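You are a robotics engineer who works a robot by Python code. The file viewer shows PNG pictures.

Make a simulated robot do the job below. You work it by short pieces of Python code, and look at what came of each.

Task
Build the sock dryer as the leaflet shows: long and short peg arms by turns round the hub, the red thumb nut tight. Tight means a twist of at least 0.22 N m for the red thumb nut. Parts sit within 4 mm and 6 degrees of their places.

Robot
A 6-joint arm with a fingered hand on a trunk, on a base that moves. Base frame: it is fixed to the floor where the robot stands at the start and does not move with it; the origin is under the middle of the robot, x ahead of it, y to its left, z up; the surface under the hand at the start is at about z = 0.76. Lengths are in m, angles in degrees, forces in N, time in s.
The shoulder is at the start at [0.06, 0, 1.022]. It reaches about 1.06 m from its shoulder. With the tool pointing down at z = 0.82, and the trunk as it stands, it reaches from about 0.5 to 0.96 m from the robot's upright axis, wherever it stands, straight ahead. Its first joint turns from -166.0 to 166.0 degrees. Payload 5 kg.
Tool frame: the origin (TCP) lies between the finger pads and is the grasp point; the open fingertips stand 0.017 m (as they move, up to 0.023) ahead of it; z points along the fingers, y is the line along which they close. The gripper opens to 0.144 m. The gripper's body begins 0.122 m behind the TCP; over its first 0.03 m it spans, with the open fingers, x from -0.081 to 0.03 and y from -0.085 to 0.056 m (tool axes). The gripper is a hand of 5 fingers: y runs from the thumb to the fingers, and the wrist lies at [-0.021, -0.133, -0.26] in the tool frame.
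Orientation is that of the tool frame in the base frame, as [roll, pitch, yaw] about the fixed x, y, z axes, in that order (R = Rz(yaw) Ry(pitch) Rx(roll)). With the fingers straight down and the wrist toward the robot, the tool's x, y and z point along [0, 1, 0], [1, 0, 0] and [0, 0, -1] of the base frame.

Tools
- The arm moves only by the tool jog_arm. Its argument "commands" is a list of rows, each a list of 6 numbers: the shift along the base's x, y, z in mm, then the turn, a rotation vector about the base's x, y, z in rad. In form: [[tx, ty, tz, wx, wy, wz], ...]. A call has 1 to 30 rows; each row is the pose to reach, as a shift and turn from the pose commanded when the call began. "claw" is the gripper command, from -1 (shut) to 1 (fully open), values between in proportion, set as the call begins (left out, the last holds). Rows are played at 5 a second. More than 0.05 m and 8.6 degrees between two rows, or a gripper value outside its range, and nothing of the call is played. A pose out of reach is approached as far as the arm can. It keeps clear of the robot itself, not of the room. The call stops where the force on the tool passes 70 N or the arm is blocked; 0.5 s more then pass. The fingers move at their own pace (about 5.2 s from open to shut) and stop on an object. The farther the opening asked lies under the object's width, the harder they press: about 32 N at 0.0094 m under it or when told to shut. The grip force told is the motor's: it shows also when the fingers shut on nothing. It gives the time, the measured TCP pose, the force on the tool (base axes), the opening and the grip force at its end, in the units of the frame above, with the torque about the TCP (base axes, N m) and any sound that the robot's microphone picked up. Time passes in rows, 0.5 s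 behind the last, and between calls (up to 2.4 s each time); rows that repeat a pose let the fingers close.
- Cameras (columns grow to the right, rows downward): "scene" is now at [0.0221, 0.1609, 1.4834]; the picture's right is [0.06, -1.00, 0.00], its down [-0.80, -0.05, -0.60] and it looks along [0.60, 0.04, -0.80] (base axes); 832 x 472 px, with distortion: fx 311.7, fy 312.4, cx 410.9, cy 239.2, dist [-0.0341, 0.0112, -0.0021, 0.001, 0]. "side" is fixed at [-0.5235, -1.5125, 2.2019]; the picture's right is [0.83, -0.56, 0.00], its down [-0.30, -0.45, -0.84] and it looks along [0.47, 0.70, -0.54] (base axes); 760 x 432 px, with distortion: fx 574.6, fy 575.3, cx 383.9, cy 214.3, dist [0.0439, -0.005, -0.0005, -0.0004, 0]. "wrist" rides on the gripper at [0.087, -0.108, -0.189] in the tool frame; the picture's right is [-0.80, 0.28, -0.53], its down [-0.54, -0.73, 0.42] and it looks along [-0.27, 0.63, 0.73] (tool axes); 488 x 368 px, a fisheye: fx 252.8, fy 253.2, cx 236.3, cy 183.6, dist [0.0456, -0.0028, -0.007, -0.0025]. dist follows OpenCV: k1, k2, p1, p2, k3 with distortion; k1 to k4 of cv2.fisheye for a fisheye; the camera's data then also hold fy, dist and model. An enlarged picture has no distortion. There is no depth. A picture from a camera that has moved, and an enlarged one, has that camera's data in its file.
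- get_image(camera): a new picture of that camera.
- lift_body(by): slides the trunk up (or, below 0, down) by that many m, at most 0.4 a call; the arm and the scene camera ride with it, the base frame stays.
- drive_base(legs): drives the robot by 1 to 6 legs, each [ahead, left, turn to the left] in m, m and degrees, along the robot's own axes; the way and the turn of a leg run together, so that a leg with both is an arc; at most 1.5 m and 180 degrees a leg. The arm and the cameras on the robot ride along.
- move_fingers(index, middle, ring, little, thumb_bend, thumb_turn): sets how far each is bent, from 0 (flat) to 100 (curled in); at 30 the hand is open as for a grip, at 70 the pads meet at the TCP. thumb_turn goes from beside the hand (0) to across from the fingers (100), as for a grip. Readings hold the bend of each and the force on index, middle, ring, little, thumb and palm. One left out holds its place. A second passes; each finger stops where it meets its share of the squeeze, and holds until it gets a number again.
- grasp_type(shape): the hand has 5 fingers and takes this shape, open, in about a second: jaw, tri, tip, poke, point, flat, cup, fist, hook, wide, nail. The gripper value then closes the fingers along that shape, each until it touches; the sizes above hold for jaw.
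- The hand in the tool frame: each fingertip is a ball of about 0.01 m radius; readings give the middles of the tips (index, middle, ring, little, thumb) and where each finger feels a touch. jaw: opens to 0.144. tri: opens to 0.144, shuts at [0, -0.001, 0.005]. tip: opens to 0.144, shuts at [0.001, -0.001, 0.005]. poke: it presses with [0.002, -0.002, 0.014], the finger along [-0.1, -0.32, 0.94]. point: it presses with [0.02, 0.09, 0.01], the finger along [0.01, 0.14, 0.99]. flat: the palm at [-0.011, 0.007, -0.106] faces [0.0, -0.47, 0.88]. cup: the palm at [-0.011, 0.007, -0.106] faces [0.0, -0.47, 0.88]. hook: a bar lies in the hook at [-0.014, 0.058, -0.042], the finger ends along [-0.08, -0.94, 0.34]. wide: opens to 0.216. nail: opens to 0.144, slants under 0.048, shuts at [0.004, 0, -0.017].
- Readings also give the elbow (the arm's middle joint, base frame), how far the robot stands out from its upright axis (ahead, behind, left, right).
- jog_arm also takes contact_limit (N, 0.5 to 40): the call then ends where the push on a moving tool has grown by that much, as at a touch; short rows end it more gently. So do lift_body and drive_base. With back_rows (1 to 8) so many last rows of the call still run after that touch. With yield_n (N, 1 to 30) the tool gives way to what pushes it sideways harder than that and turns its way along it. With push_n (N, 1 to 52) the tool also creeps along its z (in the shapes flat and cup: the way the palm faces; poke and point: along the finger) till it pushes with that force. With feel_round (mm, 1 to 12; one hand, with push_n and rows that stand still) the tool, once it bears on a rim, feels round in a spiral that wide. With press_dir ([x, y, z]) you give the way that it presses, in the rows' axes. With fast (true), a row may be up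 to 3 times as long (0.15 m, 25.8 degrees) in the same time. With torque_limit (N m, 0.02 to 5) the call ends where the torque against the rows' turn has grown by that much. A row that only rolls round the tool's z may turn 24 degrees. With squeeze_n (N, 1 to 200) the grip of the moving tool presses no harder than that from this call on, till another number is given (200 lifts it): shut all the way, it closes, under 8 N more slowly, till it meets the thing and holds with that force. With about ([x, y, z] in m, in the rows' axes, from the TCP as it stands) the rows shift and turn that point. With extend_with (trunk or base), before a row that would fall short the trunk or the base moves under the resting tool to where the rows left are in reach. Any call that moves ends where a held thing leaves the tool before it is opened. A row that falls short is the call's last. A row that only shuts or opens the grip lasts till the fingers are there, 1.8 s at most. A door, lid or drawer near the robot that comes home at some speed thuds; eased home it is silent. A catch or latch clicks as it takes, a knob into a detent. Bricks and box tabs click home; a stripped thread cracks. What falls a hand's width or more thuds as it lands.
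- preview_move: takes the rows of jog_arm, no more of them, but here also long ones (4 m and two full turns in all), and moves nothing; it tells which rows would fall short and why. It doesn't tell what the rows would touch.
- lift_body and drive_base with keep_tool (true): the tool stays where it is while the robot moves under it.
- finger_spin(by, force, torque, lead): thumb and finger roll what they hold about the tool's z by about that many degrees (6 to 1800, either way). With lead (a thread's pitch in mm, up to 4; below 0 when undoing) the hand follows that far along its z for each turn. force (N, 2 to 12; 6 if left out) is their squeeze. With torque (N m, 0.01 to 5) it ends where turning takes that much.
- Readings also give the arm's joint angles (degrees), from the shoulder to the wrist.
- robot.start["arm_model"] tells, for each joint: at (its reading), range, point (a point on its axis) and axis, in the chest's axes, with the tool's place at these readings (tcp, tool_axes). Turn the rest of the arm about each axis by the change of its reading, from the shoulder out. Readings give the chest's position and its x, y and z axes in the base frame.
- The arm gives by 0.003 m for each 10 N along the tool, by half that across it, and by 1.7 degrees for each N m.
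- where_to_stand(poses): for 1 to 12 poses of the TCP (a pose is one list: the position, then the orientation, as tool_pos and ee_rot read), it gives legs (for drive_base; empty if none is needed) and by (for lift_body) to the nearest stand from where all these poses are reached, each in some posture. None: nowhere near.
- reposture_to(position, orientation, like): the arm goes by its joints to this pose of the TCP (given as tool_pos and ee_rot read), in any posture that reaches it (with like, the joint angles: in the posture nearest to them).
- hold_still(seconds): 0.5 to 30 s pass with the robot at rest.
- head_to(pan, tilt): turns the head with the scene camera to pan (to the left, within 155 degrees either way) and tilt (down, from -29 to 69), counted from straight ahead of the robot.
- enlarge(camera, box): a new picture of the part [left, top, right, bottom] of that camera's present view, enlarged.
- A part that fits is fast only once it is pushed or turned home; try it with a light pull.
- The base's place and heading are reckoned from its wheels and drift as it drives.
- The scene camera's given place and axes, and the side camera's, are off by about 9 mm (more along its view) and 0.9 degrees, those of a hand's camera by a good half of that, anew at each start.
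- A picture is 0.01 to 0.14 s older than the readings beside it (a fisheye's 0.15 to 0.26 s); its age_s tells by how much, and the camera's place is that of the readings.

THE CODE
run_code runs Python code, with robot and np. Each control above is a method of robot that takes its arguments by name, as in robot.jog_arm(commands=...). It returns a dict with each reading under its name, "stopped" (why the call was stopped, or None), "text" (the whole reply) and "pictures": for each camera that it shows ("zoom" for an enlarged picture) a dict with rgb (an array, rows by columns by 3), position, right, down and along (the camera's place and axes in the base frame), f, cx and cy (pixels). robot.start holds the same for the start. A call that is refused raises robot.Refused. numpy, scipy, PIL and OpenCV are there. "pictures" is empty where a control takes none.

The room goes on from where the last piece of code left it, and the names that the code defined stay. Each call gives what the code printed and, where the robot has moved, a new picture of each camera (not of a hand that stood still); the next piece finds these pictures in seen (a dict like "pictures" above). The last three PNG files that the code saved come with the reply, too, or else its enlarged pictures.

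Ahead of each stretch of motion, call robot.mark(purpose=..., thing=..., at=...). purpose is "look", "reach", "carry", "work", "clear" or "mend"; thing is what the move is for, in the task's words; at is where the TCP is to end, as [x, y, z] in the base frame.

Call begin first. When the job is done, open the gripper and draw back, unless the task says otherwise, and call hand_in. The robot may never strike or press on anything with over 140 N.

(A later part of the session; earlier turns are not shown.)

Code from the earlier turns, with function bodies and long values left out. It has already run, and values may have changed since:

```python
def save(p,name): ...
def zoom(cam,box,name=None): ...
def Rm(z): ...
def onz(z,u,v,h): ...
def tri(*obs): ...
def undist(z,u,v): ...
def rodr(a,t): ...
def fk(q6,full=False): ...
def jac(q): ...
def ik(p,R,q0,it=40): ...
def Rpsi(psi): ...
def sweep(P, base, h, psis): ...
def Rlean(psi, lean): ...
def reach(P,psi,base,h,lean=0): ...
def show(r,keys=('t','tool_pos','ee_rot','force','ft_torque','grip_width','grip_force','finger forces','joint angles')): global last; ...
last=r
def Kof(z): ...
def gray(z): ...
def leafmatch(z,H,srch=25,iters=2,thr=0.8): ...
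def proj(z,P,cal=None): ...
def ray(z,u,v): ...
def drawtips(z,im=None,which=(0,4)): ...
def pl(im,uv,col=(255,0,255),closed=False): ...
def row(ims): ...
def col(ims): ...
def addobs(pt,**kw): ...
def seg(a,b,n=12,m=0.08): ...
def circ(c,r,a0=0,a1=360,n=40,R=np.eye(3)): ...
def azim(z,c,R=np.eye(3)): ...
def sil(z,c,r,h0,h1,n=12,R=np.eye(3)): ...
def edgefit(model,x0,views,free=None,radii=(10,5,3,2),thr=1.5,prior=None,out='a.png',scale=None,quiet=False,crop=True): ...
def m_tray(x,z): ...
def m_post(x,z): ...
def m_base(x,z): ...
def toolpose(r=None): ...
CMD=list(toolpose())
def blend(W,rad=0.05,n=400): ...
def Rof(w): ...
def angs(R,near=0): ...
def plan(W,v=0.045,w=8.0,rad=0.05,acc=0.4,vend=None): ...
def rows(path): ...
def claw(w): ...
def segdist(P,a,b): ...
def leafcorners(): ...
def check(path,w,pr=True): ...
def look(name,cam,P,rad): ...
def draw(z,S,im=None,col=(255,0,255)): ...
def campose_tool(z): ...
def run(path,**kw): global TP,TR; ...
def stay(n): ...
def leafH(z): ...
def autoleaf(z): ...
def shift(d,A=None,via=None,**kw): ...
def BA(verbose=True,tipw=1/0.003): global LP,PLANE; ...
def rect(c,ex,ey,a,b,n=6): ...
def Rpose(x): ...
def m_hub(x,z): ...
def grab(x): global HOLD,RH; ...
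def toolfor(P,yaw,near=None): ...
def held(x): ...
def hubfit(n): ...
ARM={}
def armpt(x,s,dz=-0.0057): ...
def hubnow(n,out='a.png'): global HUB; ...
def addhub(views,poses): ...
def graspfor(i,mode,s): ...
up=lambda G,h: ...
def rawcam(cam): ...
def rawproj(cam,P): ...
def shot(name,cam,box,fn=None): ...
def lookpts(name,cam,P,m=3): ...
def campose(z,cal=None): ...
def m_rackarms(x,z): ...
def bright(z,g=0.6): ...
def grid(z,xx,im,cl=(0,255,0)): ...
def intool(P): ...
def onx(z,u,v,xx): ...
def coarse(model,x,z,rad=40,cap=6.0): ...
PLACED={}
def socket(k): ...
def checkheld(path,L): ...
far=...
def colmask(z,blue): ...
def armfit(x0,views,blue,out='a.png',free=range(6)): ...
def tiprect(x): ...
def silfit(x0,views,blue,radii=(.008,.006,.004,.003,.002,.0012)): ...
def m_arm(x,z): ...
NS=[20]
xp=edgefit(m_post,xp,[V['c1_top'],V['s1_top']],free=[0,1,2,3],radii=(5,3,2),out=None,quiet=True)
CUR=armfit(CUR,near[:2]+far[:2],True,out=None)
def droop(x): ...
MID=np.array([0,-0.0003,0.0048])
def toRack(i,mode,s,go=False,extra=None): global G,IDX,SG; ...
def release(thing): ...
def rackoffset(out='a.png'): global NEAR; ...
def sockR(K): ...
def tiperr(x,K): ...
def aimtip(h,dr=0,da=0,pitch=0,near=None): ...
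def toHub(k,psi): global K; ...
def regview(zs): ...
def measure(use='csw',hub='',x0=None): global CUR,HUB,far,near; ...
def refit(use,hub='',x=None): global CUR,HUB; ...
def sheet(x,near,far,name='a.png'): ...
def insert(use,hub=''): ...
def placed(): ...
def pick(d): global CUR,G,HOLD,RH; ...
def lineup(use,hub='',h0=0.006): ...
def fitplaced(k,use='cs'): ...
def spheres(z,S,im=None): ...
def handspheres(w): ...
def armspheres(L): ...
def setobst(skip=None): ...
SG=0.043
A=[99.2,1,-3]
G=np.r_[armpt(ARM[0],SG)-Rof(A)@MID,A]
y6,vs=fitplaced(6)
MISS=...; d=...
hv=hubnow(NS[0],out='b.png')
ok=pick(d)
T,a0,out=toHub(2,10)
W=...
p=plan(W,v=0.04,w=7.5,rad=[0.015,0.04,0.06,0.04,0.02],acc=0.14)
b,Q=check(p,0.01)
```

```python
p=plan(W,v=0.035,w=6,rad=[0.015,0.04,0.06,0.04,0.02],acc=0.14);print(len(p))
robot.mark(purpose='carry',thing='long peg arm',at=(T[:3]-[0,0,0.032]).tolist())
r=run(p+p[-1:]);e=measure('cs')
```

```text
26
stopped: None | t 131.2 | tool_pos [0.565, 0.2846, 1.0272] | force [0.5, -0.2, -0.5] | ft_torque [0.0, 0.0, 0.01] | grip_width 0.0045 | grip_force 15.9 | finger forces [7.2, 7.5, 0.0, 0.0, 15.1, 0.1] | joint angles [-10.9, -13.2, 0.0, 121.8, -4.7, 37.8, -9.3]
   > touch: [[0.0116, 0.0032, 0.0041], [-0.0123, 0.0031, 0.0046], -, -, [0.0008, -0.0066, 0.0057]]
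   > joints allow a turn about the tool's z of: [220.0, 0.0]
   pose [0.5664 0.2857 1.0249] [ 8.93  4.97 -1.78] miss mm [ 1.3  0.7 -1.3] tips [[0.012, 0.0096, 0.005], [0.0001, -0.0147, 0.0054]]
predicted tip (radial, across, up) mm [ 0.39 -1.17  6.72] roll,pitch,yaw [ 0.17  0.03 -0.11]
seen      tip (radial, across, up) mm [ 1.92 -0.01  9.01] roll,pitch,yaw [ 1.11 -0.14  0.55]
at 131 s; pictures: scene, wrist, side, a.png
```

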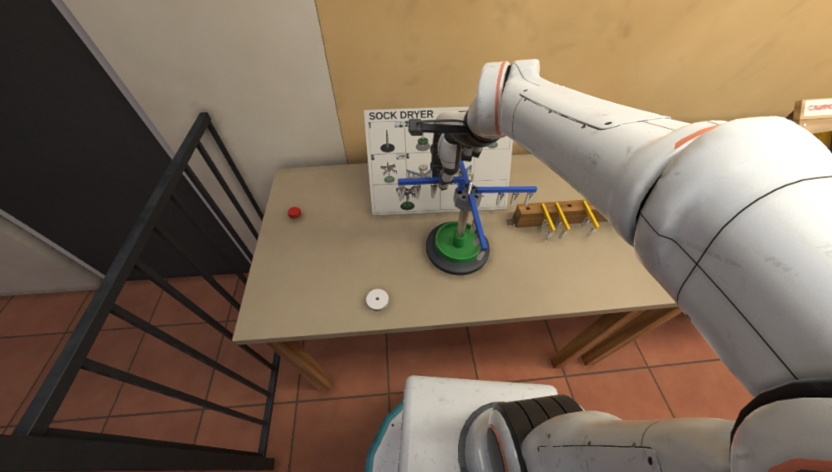

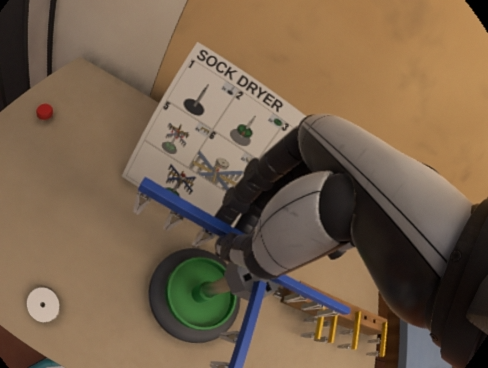

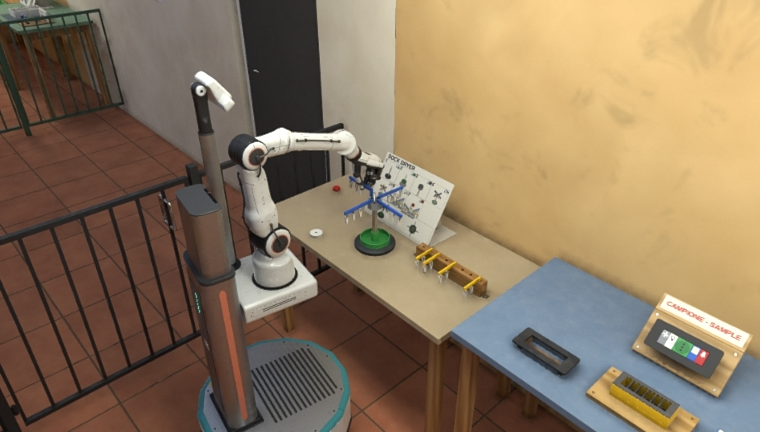

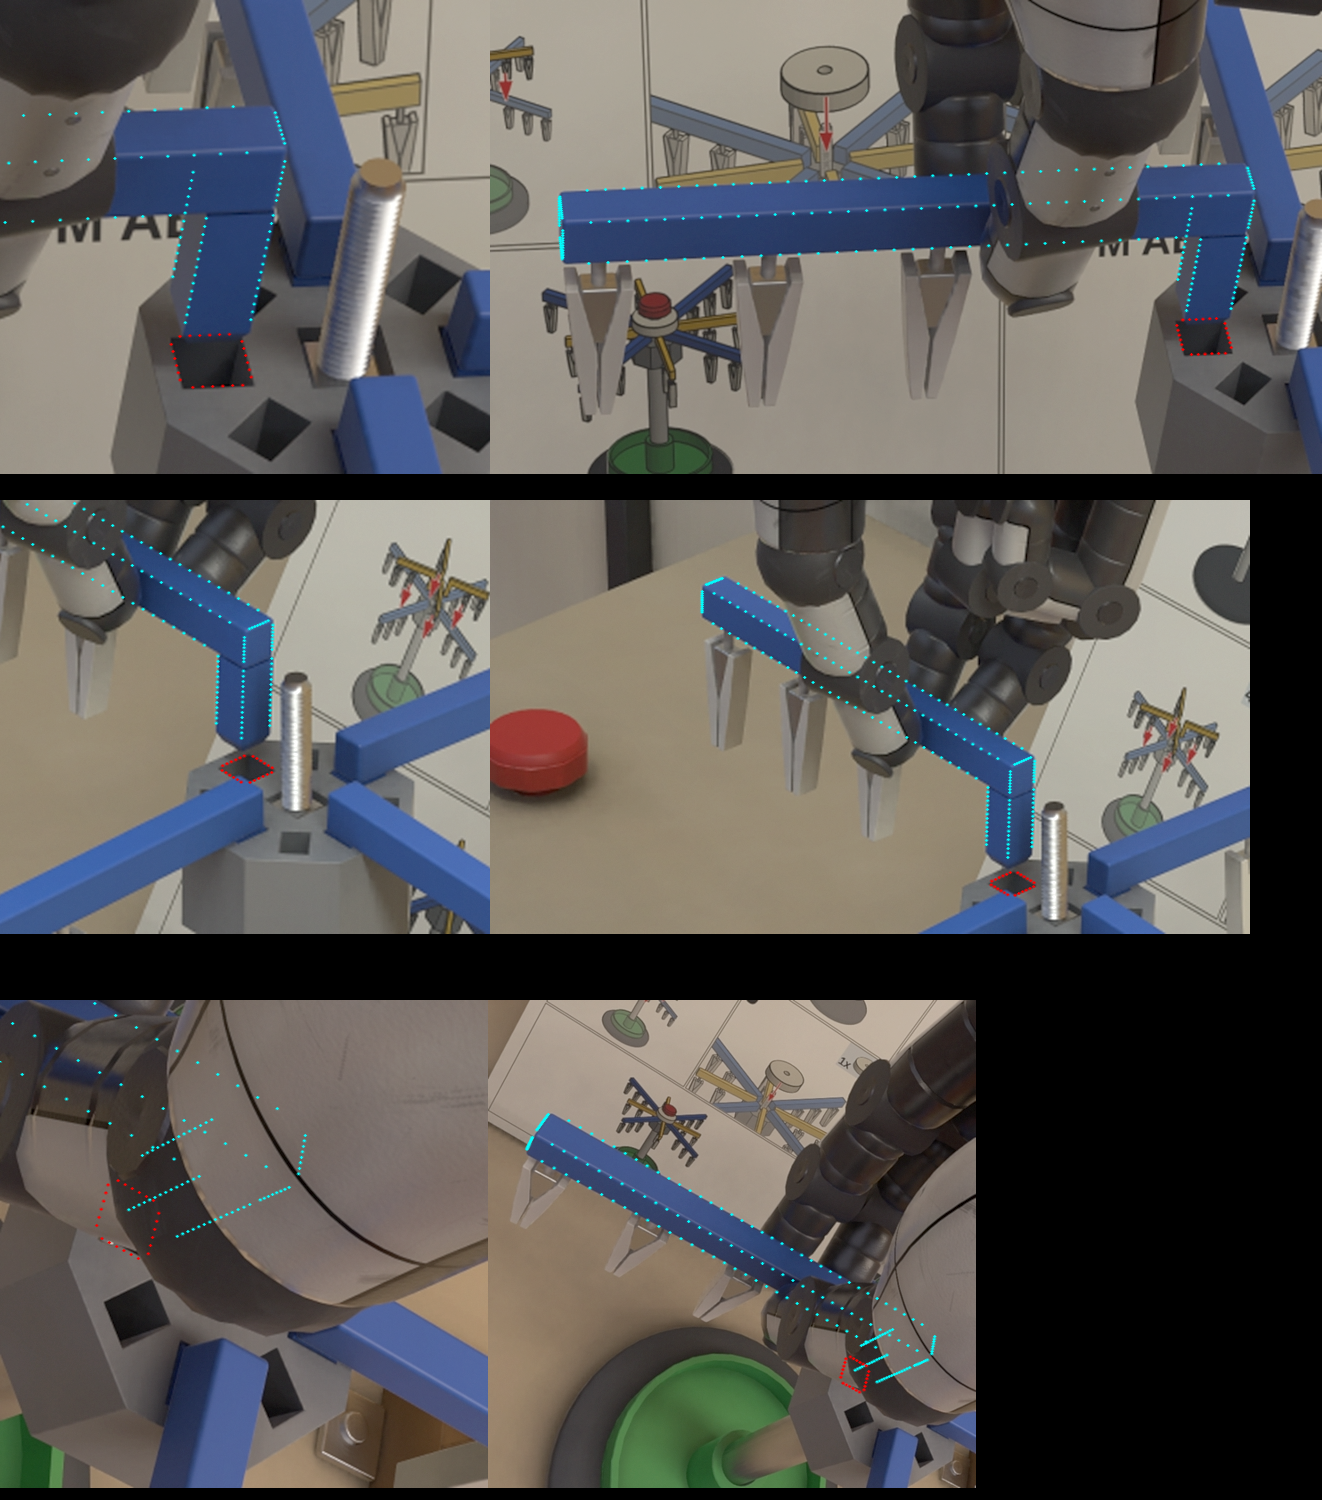

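```python
for xx in (-.065,-.07,-.075): print(onx(far[1],532,88,xx),onx(far[1],620,110,xx))
def topath(T): return [(T[:3],Rof(T[3:]))]
Tf=aimtip(-0.0245);b,Q=check(topath(Tf),0.02);print('stud top in tool',Rof(Tf[3:]).T@(xp[:3]-Tf[:3]))
def insert(use,hub=''):
    global CUR
    r=run(plan([aimtip(0.0005),aimtip(-0.0245)],v=0.004,w=1,rad=0.001),contact_limit=4)
    if not r['stopped']: CUR[9]=0
    return measure(use,hub)
if b['post'][0]>0.005:
    e=lineup('cs','cs',e[2]-.0005)
    if np.abs(e[:2]).max()<0.0013 and e[2]>0.001: e=insert('cs')
```

```text
[-0.065  -0.0202 -0.0845] [-0.065   0.0156 -0.062 ]
[-0.07   -0.0247 -0.0889] [-0.07    0.0109 -0.0665]
[-0.075  -0.0292 -0.0933] [-0.075   0.0063 -0.071 ]
rows 1 clear {'post': (24, 0, 44), 'hub': (14, 0, 27), 'p6': (49, 0, 57), 'p4': (46, 0, 1), 'p4_0': (74, 0, 1), 'p0': (30, 0, 30), 'p0_0': (47, 0, 30), 'p0_1': (69, 0, 33)} q end [-11. -12. 126.  -3.  30.  -6.] max dq 0 err 0.0 min sv 0.052
stud top in tool [-0.0594 -0.0002 -0.0311]
stopped: None | t 132.3 | tool_pos [0.5661, 0.2827, 1.0215] | force [0.8, 0.2, -0.4] | ft_torque [-0.03, -0.01, 0.03] | grip_width 0.005 | grip_force 16.2 | finger forces [7.3, 7.7, 0.1, 0.0, 15.0, 0.1] | joint angles [-11.1, -13.7, 0.0, 123.6, -4.8, 34.9, -7.6]
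   > touch: [[0.012, 0.0031, 0.0049], [-0.0123, 0.0027, 0.0047], -, -, [-0.0001, -0.0072, 0.0039]]
   > joints allow a turn about the tool's z of: [0.0, 0.0]
   pose [0.5661 0.2831 1.0185] [ 8.53  4.77 -2.86] miss mm [-0.3 -0.9  0.3] tips [[0.012, 0.0096, 0.005], [0.0001, -0.0147, 0.0054]]
hub [0.574  0.2229 0.9803] [1.63 0.06 9.21]
predicted tip (radial, across, up) mm [-0.81  0.16  2.83] roll,pitch,yaw [0.06 0.06 0.06]
seen      tip (radial, across, up) mm [ 0.04 -0.47  2.58] roll,pitch,yaw [ 0.04  0.11 -0.03]
stopped: None | t 134.6 | tool_pos [0.5648, 0.2836, 0.9944] | force [-1.2, 0.1, 0.5] | ft_torque [-0.02, -0.01, 0.01] | grip_width 0.0049 | grip_force 16.1 | finger forces [6.9, 7.3, 0.1, 0.1, 14.7, 0.0] | joint angles [-10.9, -12.4, 0.0, 126.3, -1.9, 30.1, -7.8]
   > touch: [[0.0127, 0.0028, 0.0053], [-0.0117, 0.0032, 0.0056], -, -, [-0.0003, -0.0071, 0.0038]]
   > joints allow a turn about the tool's z of: [0.0, 0.0]
   pose [0.5653 0.2855 0.9919] [ 8.68  5.17 -2.83] miss mm [-0.2  1.8  0.3] tips [[0.0132, 0.0111, 0.0056], [0.0001, -0.0147, 0.0054]]
predicted tip (radial, across, up) mm [  1.98  -0.09 -24.44] roll,pitch,yaw [ 0.07 -0.3   0.12]
seen      tip (radial, across, up) mm [  0.13   0.27 -24.24] roll,pitch,yaw [ 1.2   0.1  -0.56]
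at 135 s; pictures: scene, wrist, side, a.png
```

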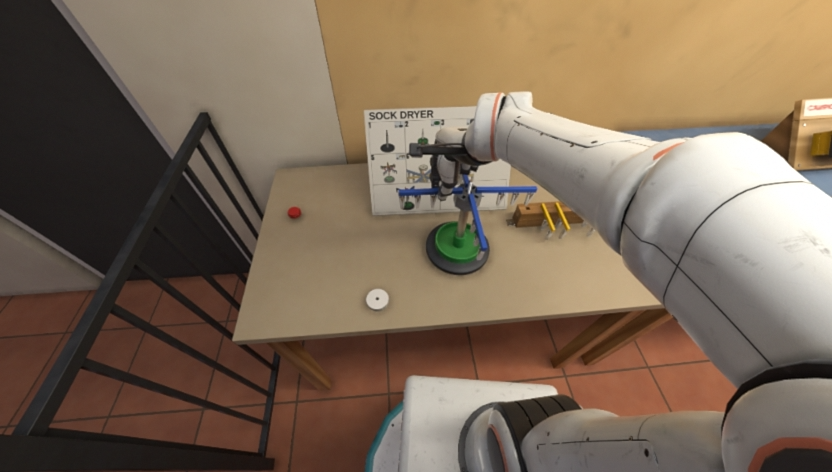

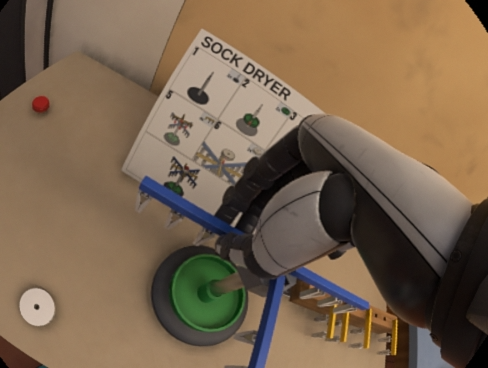

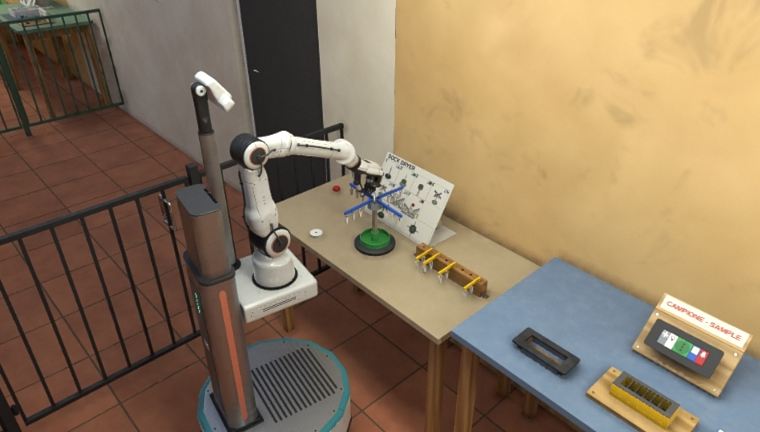

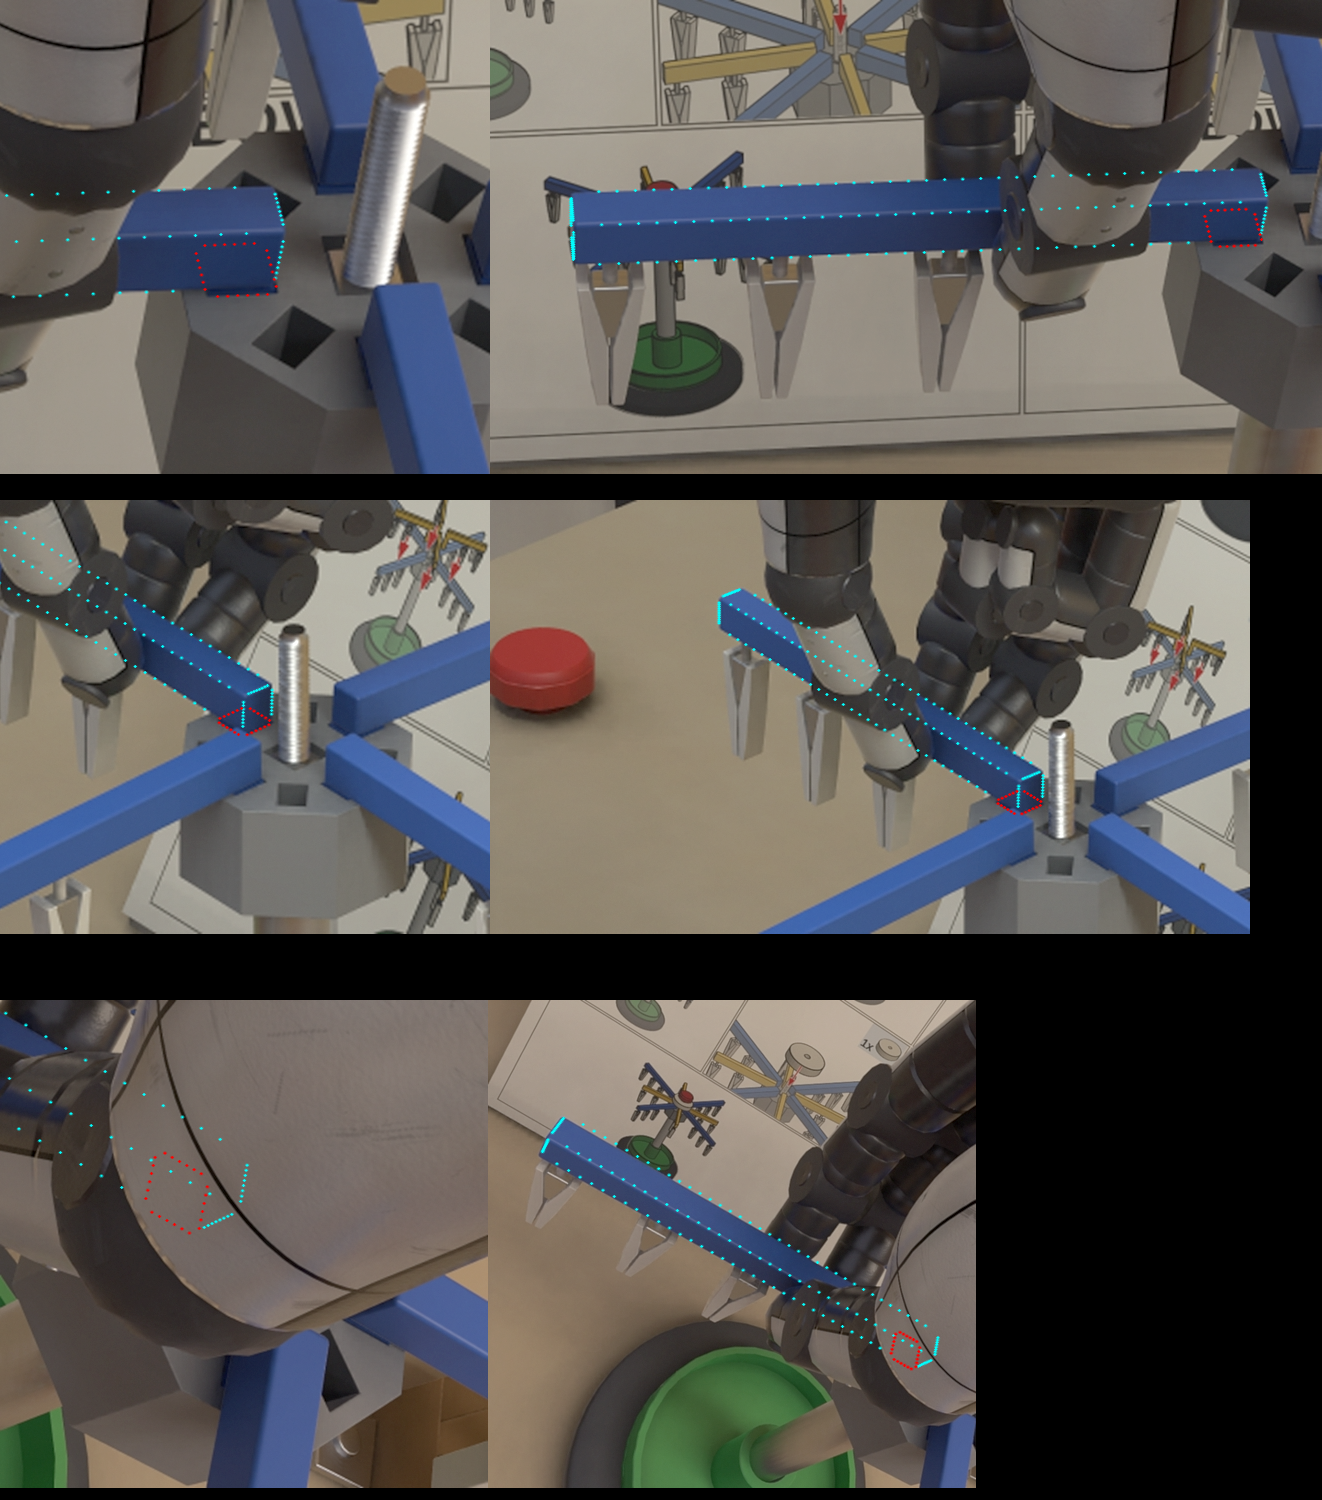

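```python
placed();setobst()
def graspfor(i,mode,s,nod=-1.5,dl=0):
    x=ARM[i];th=np.degrees(x[5]);A=[th+90-360,2.25+dl,nod] if mode=='B' else [th-90,-2.25+dl,nod]
    return np.r_[armpt(x,s)-Rof(A)@MID,A]
qA=np.array([24.4,47.4,69,-3.1,109,-166.2]);ch=np.array(last['chest position'])
for i in (1,2):
    for nod,dl in ((-1.5,0),(0,0),(1.5,0),(1.5,2),(3,2)):
        g=graspfor(i,'A',0.066,nod,dl);res=[ik(g[:3]+[0,0,h]-ch,Rof(g[3:]),qA) for h in (0,.04)];print(i,nod,dl,[(q.round(1).tolist(),round(e*1000,1)) for q,e,s_ in res])
for k,mode in ((3,'A'),(1,'A'),(5,'B'),(7,'B'),(3,'B')):
    S,th=socket(k);psi=(np.degrees(th)+(90 if mode=='B' else -90)+180)%360-180
    for s_ in (0.055,0.066):
        g=S+[s_*np.cos(th),s_*np.sin(th),0.011];b,Q=check([(g+[0,0,.05],Rpsi(a)) for a in np.linspace(9,psi,12)]+[(g,Rpsi(psi))],0.016,pr=False);print(k,mode,s_,{k:(round(v[0]*1000),v[2]) for k,v in b.items() if v[0]<0.025},Q[-1].round(2))
```

```text
1 -1.5 0 [([28.5, 45.6, 72.0, -2.7, 105.8, -170.4], np.float64(0.0)), ([28.5, 43.0, 70.5, -5.2, 110.7, -170.7], np.float64(0.0))]
1 0 0 [([28.1, 44.6, 73.2, -2.6, 103.8, -169.1], np.float64(0.0)), ([28.1, 42.0, 71.6, -5.0, 108.8, -169.4], np.float64(0.0))]
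1 1.5 0 [([27.6, 43.6, 74.3, -2.5, 101.8, -167.8], np.float64(0.0)), ([27.6, 41.1, 72.7, -5.0, 106.8, -168.1], np.float64(0.0))]
1 1.5 2 [([27.1, 44.9, 72.2, -4.6, 104.1, -166.8], np.float64(0.0)), ([27.1, 42.4, 70.5, -7.1, 109.2, -167.3], np.float64(0.0))]
1 3 2 [([26.6, 44.0, 73.3, -4.6, 102.2, -165.5], np.float64(0.0)), ([26.6, 41.5, 71.6, -7.1, 107.3, -166.1], np.float64(0.0))]
2 -1.5 0 [([31.3, 50.4, 63.5, -7.0, 112.0, -172.0], np.float64(9.8)), ([31.3, 48.1, 61.8, -9.7, 117.2, -172.0], np.float64(13.8))]
2 0 0 [([30.9, 49.3, 65.0, -6.7, 109.8, -172.0], np.float64(2.9)), ([30.9, 47.0, 63.2, -9.3, 115.0, -172.0], np.float64(6.6))]
2 1.5 0 [([30.4, 48.2, 66.4, -6.5, 107.6, -171.2], np.float64(0.0)), ([30.4, 45.9, 64.6, -9.1, 112.7, -171.9], np.float64(0.1))]
2 1.5 2 [([29.9, 49.6, 64.0, -8.7, 110.1, -170.5], np.float64(0.0)), ([29.9, 47.3, 62.2, -11.4, 115.4, -171.3], np.float64(0.1))]
2 3 2 [([29.5, 48.6, 65.3, -8.5, 108.0, -169.1], np.float64(0.0)), ([29.5, 46.3, 63.5, -11.2, 113.2, -170.0], np.float64(0.1))]
3 A 0.055 {'hub': (24, 27), 'p4': (23, 1), 'p2': (0, 30), 'p2_0': (13, 30)} [  0.69  -9.61 122.76  23.52  59.38 -92.03   0.02   0.11]
3 A 0.066 {'p2': (7, 30), 'p2_0': (16, 30)} [ -0.31 -11.08 124.15  23.47  58.77 -90.85   0.02   0.1 ]
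1 A 0.055 {'hub': (24, 27), 'p0': (0, 30), 'p0_0': (13, 30), 'p2': (23, 1)} [-24.91   4.4  107.93 -57.36  64.29  63.17   0.01   0.11]
1 A 0.066 {'p0': (7, 30), 'p0_0': (15, 30)} [-25.57   5.89 106.17 -57.55  65.01  63.3    0.01   0.11]
5 B 0.055 {'hub': (22, 12), 'p6': (10, 15), 'p6_0': (24, 15), 'p4': (22, 1)} [-12.25 -15.46 128.16 -52.19  55.11  54.56   0.02   0.1 ]
5 B 0.066 {'p6': (16, 15)} [-10.96 -16.86 129.34 -51.48  54.45  53.29   0.02   0.09]
7 B 0.055 {'hub': (23, 12), 'p6': (23, 1), 'p0': (8, 15), 'p0_0': (21, 15)} [  10.62   11.05   99.94   20.97   68.51 -101.94    0.01    0.12]
7 B 0.066 {'p0': (14, 15), 'p0_0': (23, 15)} [  11.15   12.6    97.96   20.58   69.3  -102.32    0.01    0.11]
3 B 0.055 {'hub': (23, 12), 'p4': (9, 15), 'p4_0': (23, 15), 'p2': (22, 1)} [-25.64  17.94  90.77 -65.12 131.31 104.27   0.     0.09]
3 B 0.066 {'p4': (15, 15), 'p4_0': (25, 15)} [-26.66  17.12  91.89 -64.54 131.3  105.32   0.     0.09]
at 135 s; pictures: none, as the robot has not moved
```

```python
def release(thing,w=0.020):
    robot.mark(purpose='clear',thing=thing,at=(CMD[0]+[0,0,0.055]).tolist());return run(stay(1),claw=claw(w))
def goRack(p,own):
    global MISS,d,hv
    b,Q=check(p,0.018);txt=robot.preview_move(commands=rows(p))['text'].split('\n')[0];print(Q[:,5].min().round(1),txt)
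    if min(v[0] for k,v in b.items() if k!=own and v[1]>0)>0.008 and txt.startswith('every'):
        robot.mark(purpose='reach',thing='short peg arm',at=G[:3].tolist());r=run(p+p[-1:]);MISS=CMD[0]-p[-1][0]
        d=rackoffset();hv=hubnow(NS[0],out='b.png')
    else: print('NOT RUN')
r=release('long peg arm',0.018)
IDX=1;SG=0.068;G=graspfor(1,'A',SG,0,1);a0=angs(CMD[1]);setobst()
p=plan([[*(CMD[0]+[0,0,0.075]),*a0],[0.635,-0.04,1.06,80,0,0],[G[0]+0.008,G[1]-0.008,G[2]+0.06,96,*G[4:]],up(G,0.022)],v=0.04,w=7,rad=[0.025,0.08,0.03],acc=0.16)
goRack(p,'p2')
```

```text
stopped: None | t 136.1 | tool_pos [0.5643, 0.2841, 0.994] | force [-0.7, -0.4, -0.3] | ft_torque [0.0, 0.0, 0.02] | grip_width 0.0175 | grip_force 0.0 | finger forces [0.1, 0.1, 0.0, 0.1, 0.0, 0.0] | joint angles [-10.9, -12.4, 0.0, 126.4, -1.9, 30.0, -7.7]
   > mean force: [0.05, -0.04, -0.03]
   > joints allow a turn about the tool's z of: [0.0, 0.0]
   pose [0.5655 0.2862 0.9914] [ 8.74  5.08 -3.01] miss mm [ 0.2  0.7 -0.5] tips [[0.0135, 0.0185, 0.006], [-0.0002, -0.0214, 0.0042]]
rows 22 clear {'post': (31, 0, 46), 'table': (77, 21, 12), 'hub': (18, 0, 27), 'r1': (14, 21, 27), 'r2': (17, 21, 0), 'p6': (40, 20, 41), 'p6_0': (75, 8, 0), 'p6_1': (70, 21, 38), 'p6_2': (38, 21, 38), 'p4': (48, 0, 0), 'p4_0': (78, 0, 1), 'p0': (34, 0, 30), 'p0_0': (53, 0, 30), 'p0_1': (75, 0, 32), 'p2': (3, 0, 0), 'p2_0': (17, 0, 12), 'p2_1': (37, 0, 12), 'p2_2': (67, 0, 12)} q end [  28.   43.   72.   -5.  107. -169.] max dq [ 6.4  5.7  7.6  9.6  8.5 19.1] err 0.1 min sv 0.054
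-168.9 every row is in reach
stopped: None | t 141.1 | tool_pos [0.6261, -0.0325, 0.8532] | force [0.5, 0.6, 0.4] | ft_torque [0.01, 0.01, -0.01] | grip_width 0.0175 | grip_force 0.0 | finger forces [0.0, 0.0, 0.0, 0.0, 0.0, 0.0] | joint angles [28.3, 43.5, 0.0, 71.4, -5.3, 108.3, -169.1]
   > joints allow a turn about the tool's z of: [100.0, 0.0]
   pose [ 0.6255 -0.0315  0.8508] [98.88 -1.01 -0.22] miss mm [-0.5 -2.7 -0.1] tips [[0.0135, 0.0185, 0.006], [-0.0002, -0.0214, 0.0042]]
rack seen off by mm [-2.   0.1 -0.6]
hub [0.574  0.2237 0.9801] [-0.   -0.1   8.83]
at 141 s; pictures: scene, wrist, side, a.png, b.png
```

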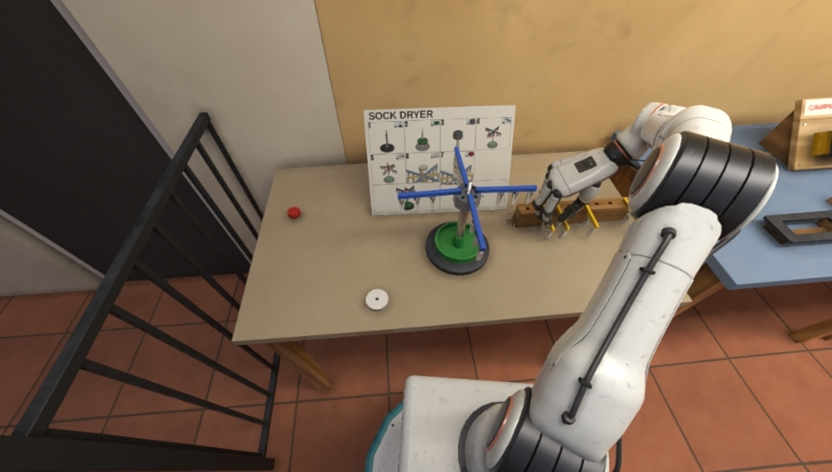

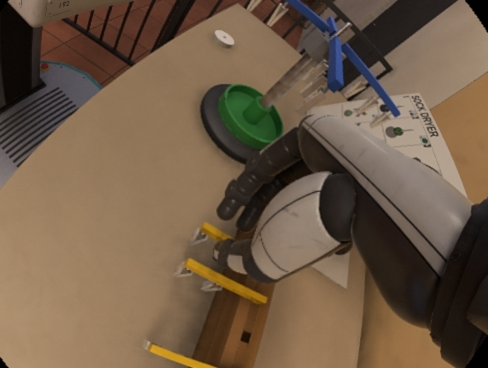

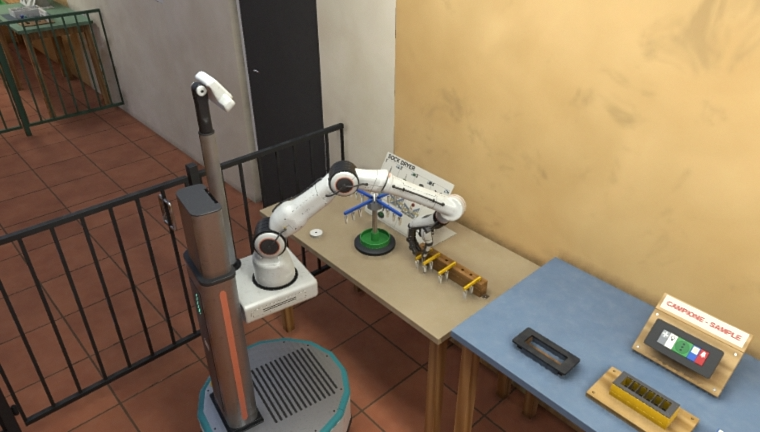

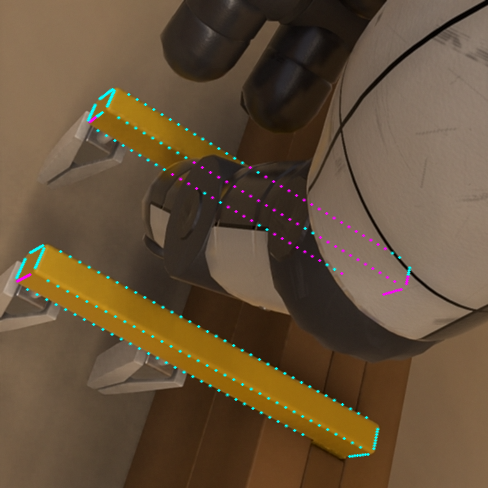

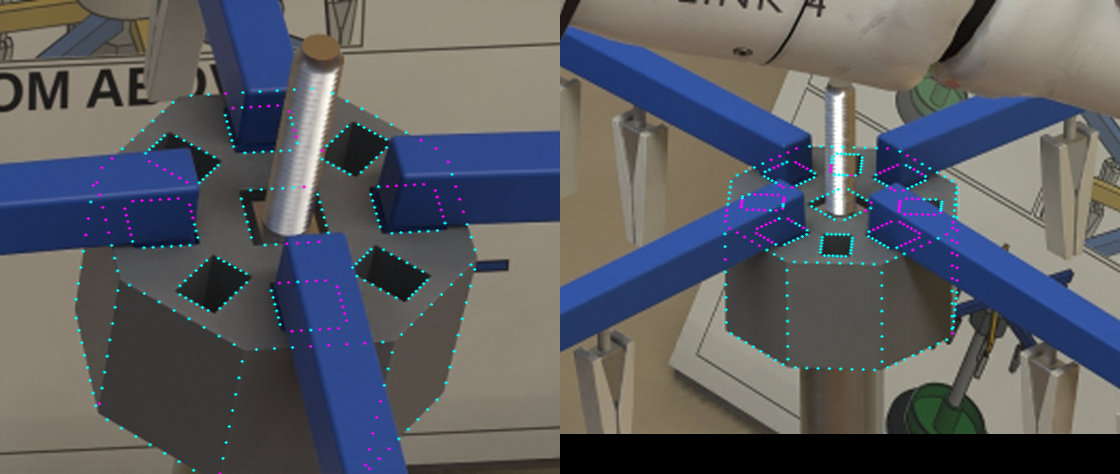

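```python
def carry(W,rad,v=0.035,w=6.5,acc=0.14,use='cs'):
    global e
    p=plan(W,v=v,w=w,rad=rad,acc=acc);b,Q=check(p,0.008);bh=checkheld(p,CUR[6]);txt=robot.preview_move(commands=rows(p[:30]))['text'].split('\n')[0];print(txt)
    if len(p)<30 and txt.startswith('every') and min(v[0] for v in b.values())>0.008 and min(v[0] for v in bh.values())>0.0005:
        robot.mark(purpose='carry',thing='short peg arm',at=(T[:3]-[0,0,0.034]).tolist());run(p+p[-1:]);e=measure(use)
    else: print('NOT RUN')
CMD[0]=CMD[0]-MISS*[0.4,0,0.4]
ok=pick(d);print(ok)
if ok:
    T,a0,out=toHub(1,-36);T=aimtip(0.017,near=-36)
    W=[[*(CMD[0]+[0,0,0.07]),*a0],[0.635,-0.02,1.09,60,0,-1],[0.64,0.27,1.095,-25,*T[4:]],up(T,0.035)+0.012*out,T]
    carry(W,[0.02,0.07,0.03,0.02],w=7)
```

```text
stopped: None | t 143.0 | tool_pos [0.625, -0.03, 0.8311] | force [-0.6, -0.2, 0.0] | ft_torque [0.01, -0.05, 0.0] | grip_width 0.0175 | grip_force 0.0 | finger forces [0.1, 0.0, 0.0, 0.1, 0.0, 0.0] | joint angles [28.0, 44.2, 0.0, 73.2, -3.7, 104.6, -168.9]
   > joints allow a turn about the tool's z of: [110.0, 0.0]
   pose [ 0.6266 -0.0278  0.8286] [99.47 -1.35  0.18] miss mm [ 1.2  0.9 -0.2] tips [[0.0135, 0.0185, 0.006], [-0.0002, -0.0214, 0.0042]]
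stopped: None | t 144.5 | tool_pos [0.6249, -0.0299, 0.831] | force [-0.9, 0.2, 0.1] | ft_torque [0.04, 0.01, 0.02] | grip_width 0.0031 | grip_force 15.8 | finger forces [6.9, 7.4, 0.0, 0.0, 14.2, 0.0] | joint angles [28.0, 44.2, 0.0, 73.2, -3.7, 104.7, -168.9]
   > mean force: [0.01, 0.14, 0.4]
   > touch: [[0.0125, 0.0048, 0.0047], [-0.0127, 0.0047, 0.0047], -, -, [0.0003, -0.0032, 0.0043]]
   > joints allow a turn about the tool's z of: [110.0, 0.0]
   pose [ 0.6265 -0.0277  0.8285] [99.48 -1.32  0.14] miss mm [-0.2  0.1 -0.1] tips [[0.013, 0.0105, 0.0059], [0.0007, -0.0119, 0.0044]]
[[0.013, 0.0105, 0.0059], [-0.0136, 0.0112, 0.006], [0.0007, -0.0119, 0.0044]]
bar in tool [ 0.0006 -0.0013  0.0044]
True
rows 28 clear {'post': (66, 27, 27), 'table': (61, 0, 12), 'hub': (53, 27, 27), 'r2': (15, 0, 0), 'p6': (32, 4, 37), 'p6_1': (65, 4, 34), 'p6_2': (34, 4, 34), 'p0': (41, 27, 30), 'p0_0': (54, 27, 29), 'p0_1': (64, 27, 30), 'p2': (51, 27, 0), 'p2_0': (61, 27, 0), 'p2_1': (73, 27, 0)} q end [-27.   4. 104. -59.  69.  62.] max dq [ 5.5  4.3  4.9 11.6  8.1 18.2] err 0.1 min sv 0.086
held clear {'stud': (10, 27), 'hub': (15, 27), 'r2': (28, 1), 'p6': (29, 27), 'p4': (27, 27), 'p0': (7, 27), 'p0_0': (46, 27), 'p2': (7, 27), 'p2_0': (47, 27)}
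every row is in reach
stopped: None | t 151.5 | tool_pos [0.6239, 0.2941, 1.0355] | force [0.6, 0.4, -0.5] | ft_torque [0.01, -0.01, 0.0] | grip_width 0.0026 | grip_force 16.0 | finger forces [7.5, 7.2, 0.1, 0.0, 14.8, 0.0] | joint angles [-26.4, 3.4, 0.0, 103.5, -59.4, 70.0, 60.8]
   > touch: [[0.0133, 0.0028, 0.0051], [-0.0122, 0.0043, 0.0054], -, -, [-0.0002, -0.0042, 0.0042]]
   > joints allow a turn about the tool's z of: [90.0, -160.0]
   pose [0.6244 0.2946 1.0319] [-36.66   0.71  -1.88] miss mm [-1.3 -0.1  0. ] tips [[0.0129, 0.0091, 0.0052], [0.0007, -0.0119, 0.0044]]
predicted tip (radial, across, up) mm [-0.99  1.36 17.35] roll,pitch,yaw [-0.    0.29 -0.31]
seen      tip (radial, across, up) mm [ 0.55 -0.45 16.91] roll,pitch,yaw [ 0.83 -0.99  1.48]
at 151 s; pictures: scene, wrist, side, a.png
```

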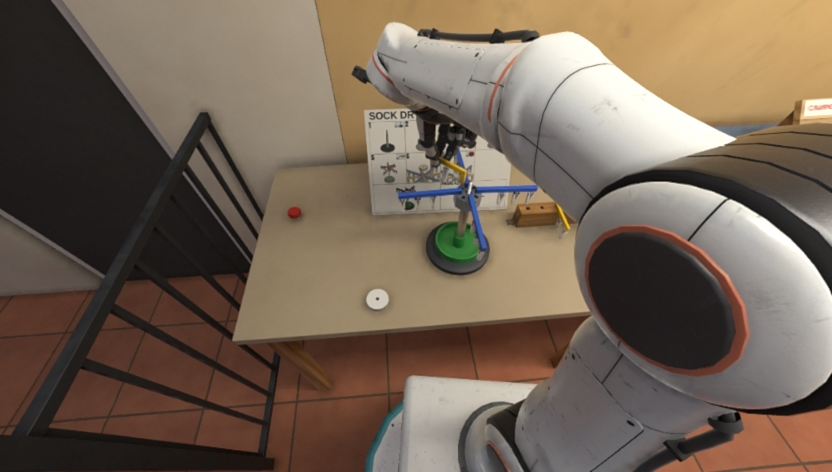

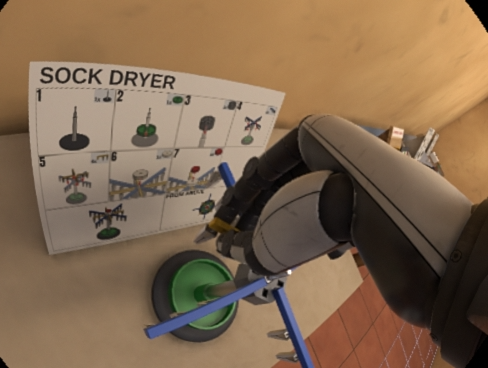

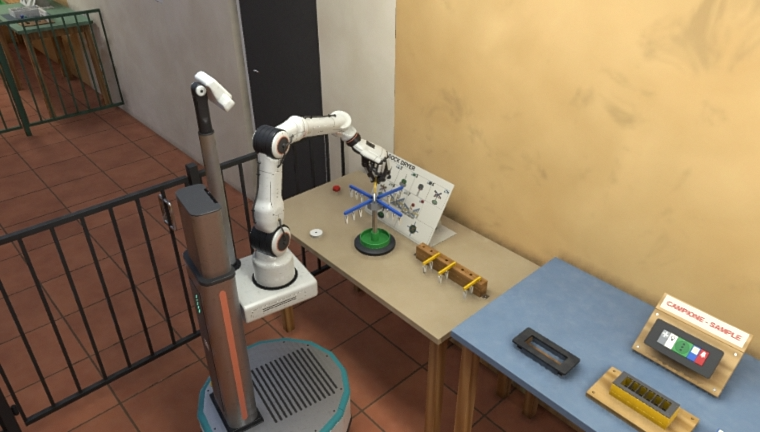

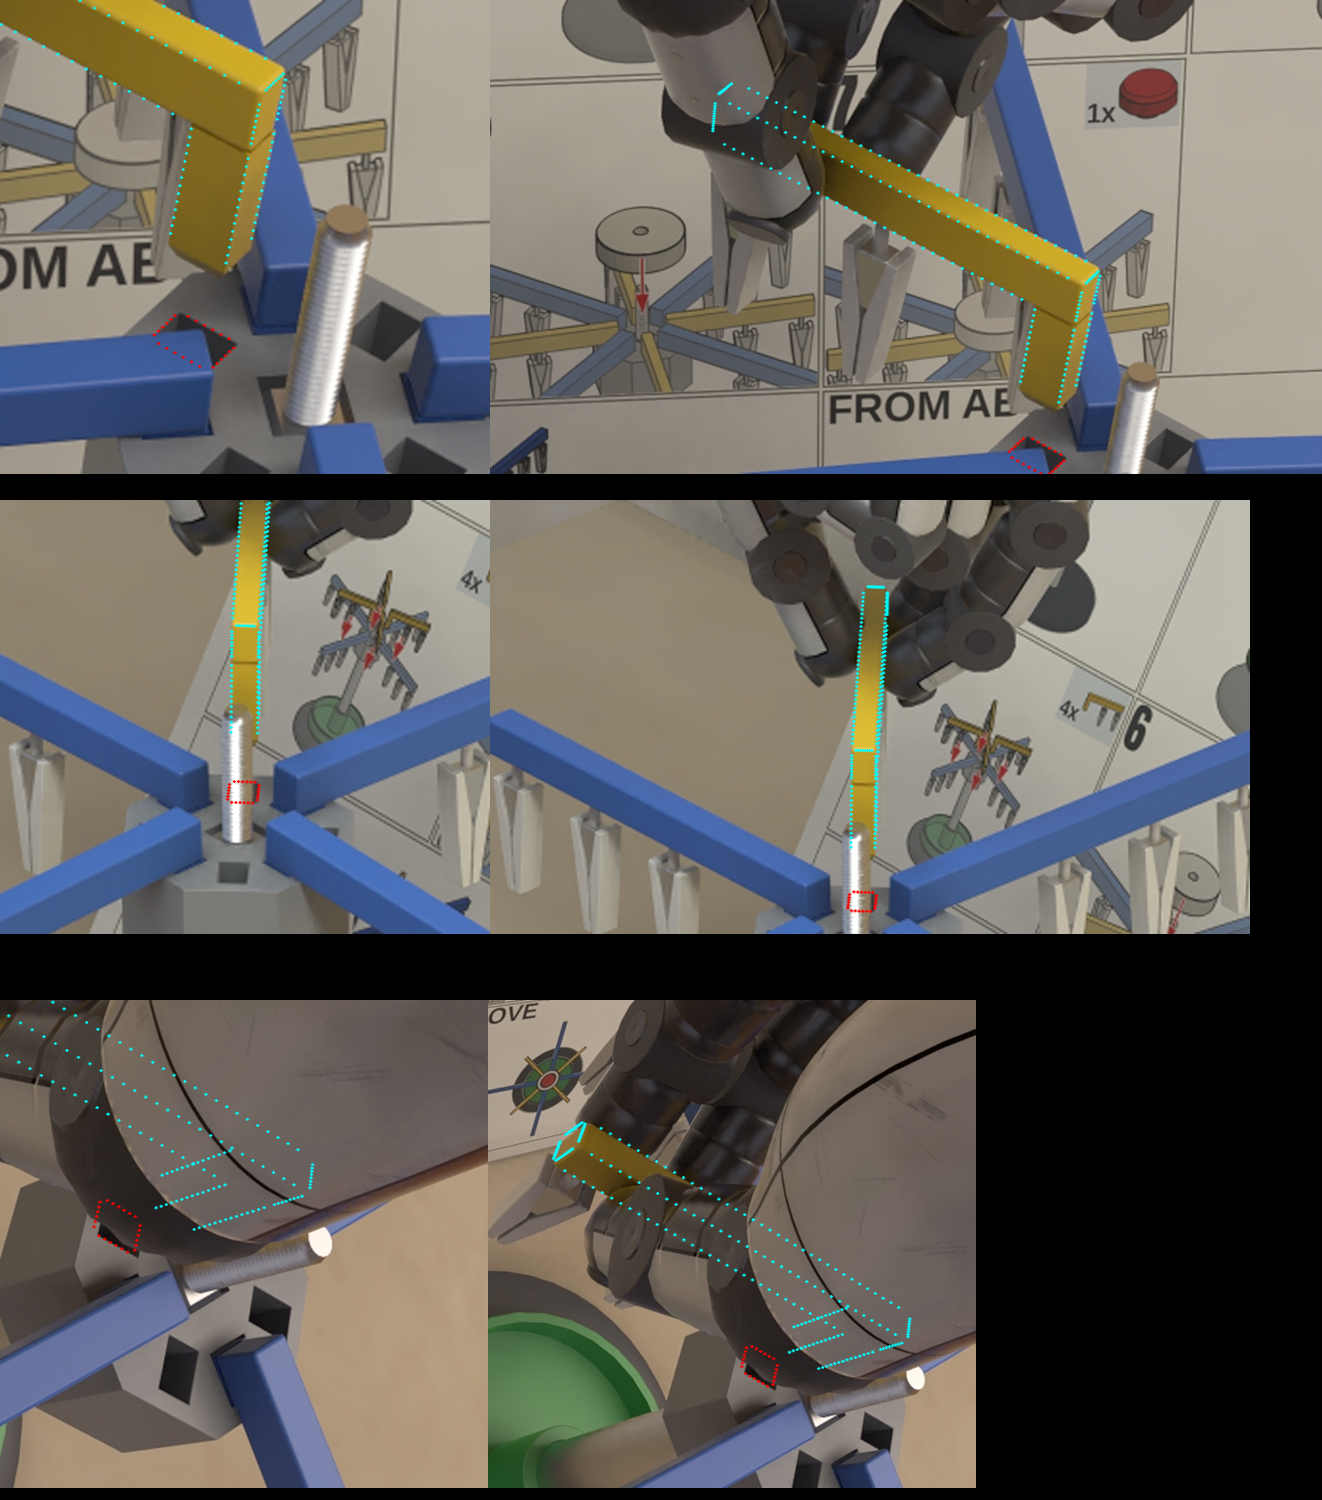

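```python
def lineup(use,hub='',h0=0.014):
    p=plan([aimtip(min(0.014,h0)),aimtip(0.0025)],v=0.005,w=1.3,rad=0.002);run(p+p[-1:]);return measure(use,hub)
e=lineup('cs','',e[2]-.0005)
if np.abs(e[:2]).max()<0.0013 and e[2]>0.001: e=insert('cs')
```

```text
stopped: None | t 152.9 | tool_pos [0.6254, 0.2938, 1.0199] | force [-0.3, 0.5, -0.5] | ft_torque [0.02, 0.0, 0.0] | grip_width 0.0027 | grip_force 16.0 | finger forces [7.4, 7.0, 0.1, 0.1, 14.4, 0.1] | joint angles [-27.2, 4.8, 0.0, 104.3, -61.6, 70.3, 64.0]
   > touch: [[0.0132, 0.0037, 0.0048], [-0.0116, 0.0043, 0.0049], -, -, [0.0002, -0.0031, 0.0037]]
   > joints allow a turn about the tool's z of: [90.0, -50.0]
   pose [0.6253 0.2947 1.0163] [-37.93  -0.32  -2.72] miss mm [0.2 0.5 0. ] tips [[0.0129, 0.0091, 0.0052], [0.0007, -0.0119, 0.0044]]
predicted tip (radial, across, up) mm [ 0.51 -0.06  2.57] roll,pitch,yaw [0.02 0.06 0.21]
seen      tip (radial, across, up) mm [2.66 3.34 2.28] roll,pitch,yaw [ 4.8  -1.62 -0.13]
at 153 s; pictures: scene, wrist, side, a.png
```

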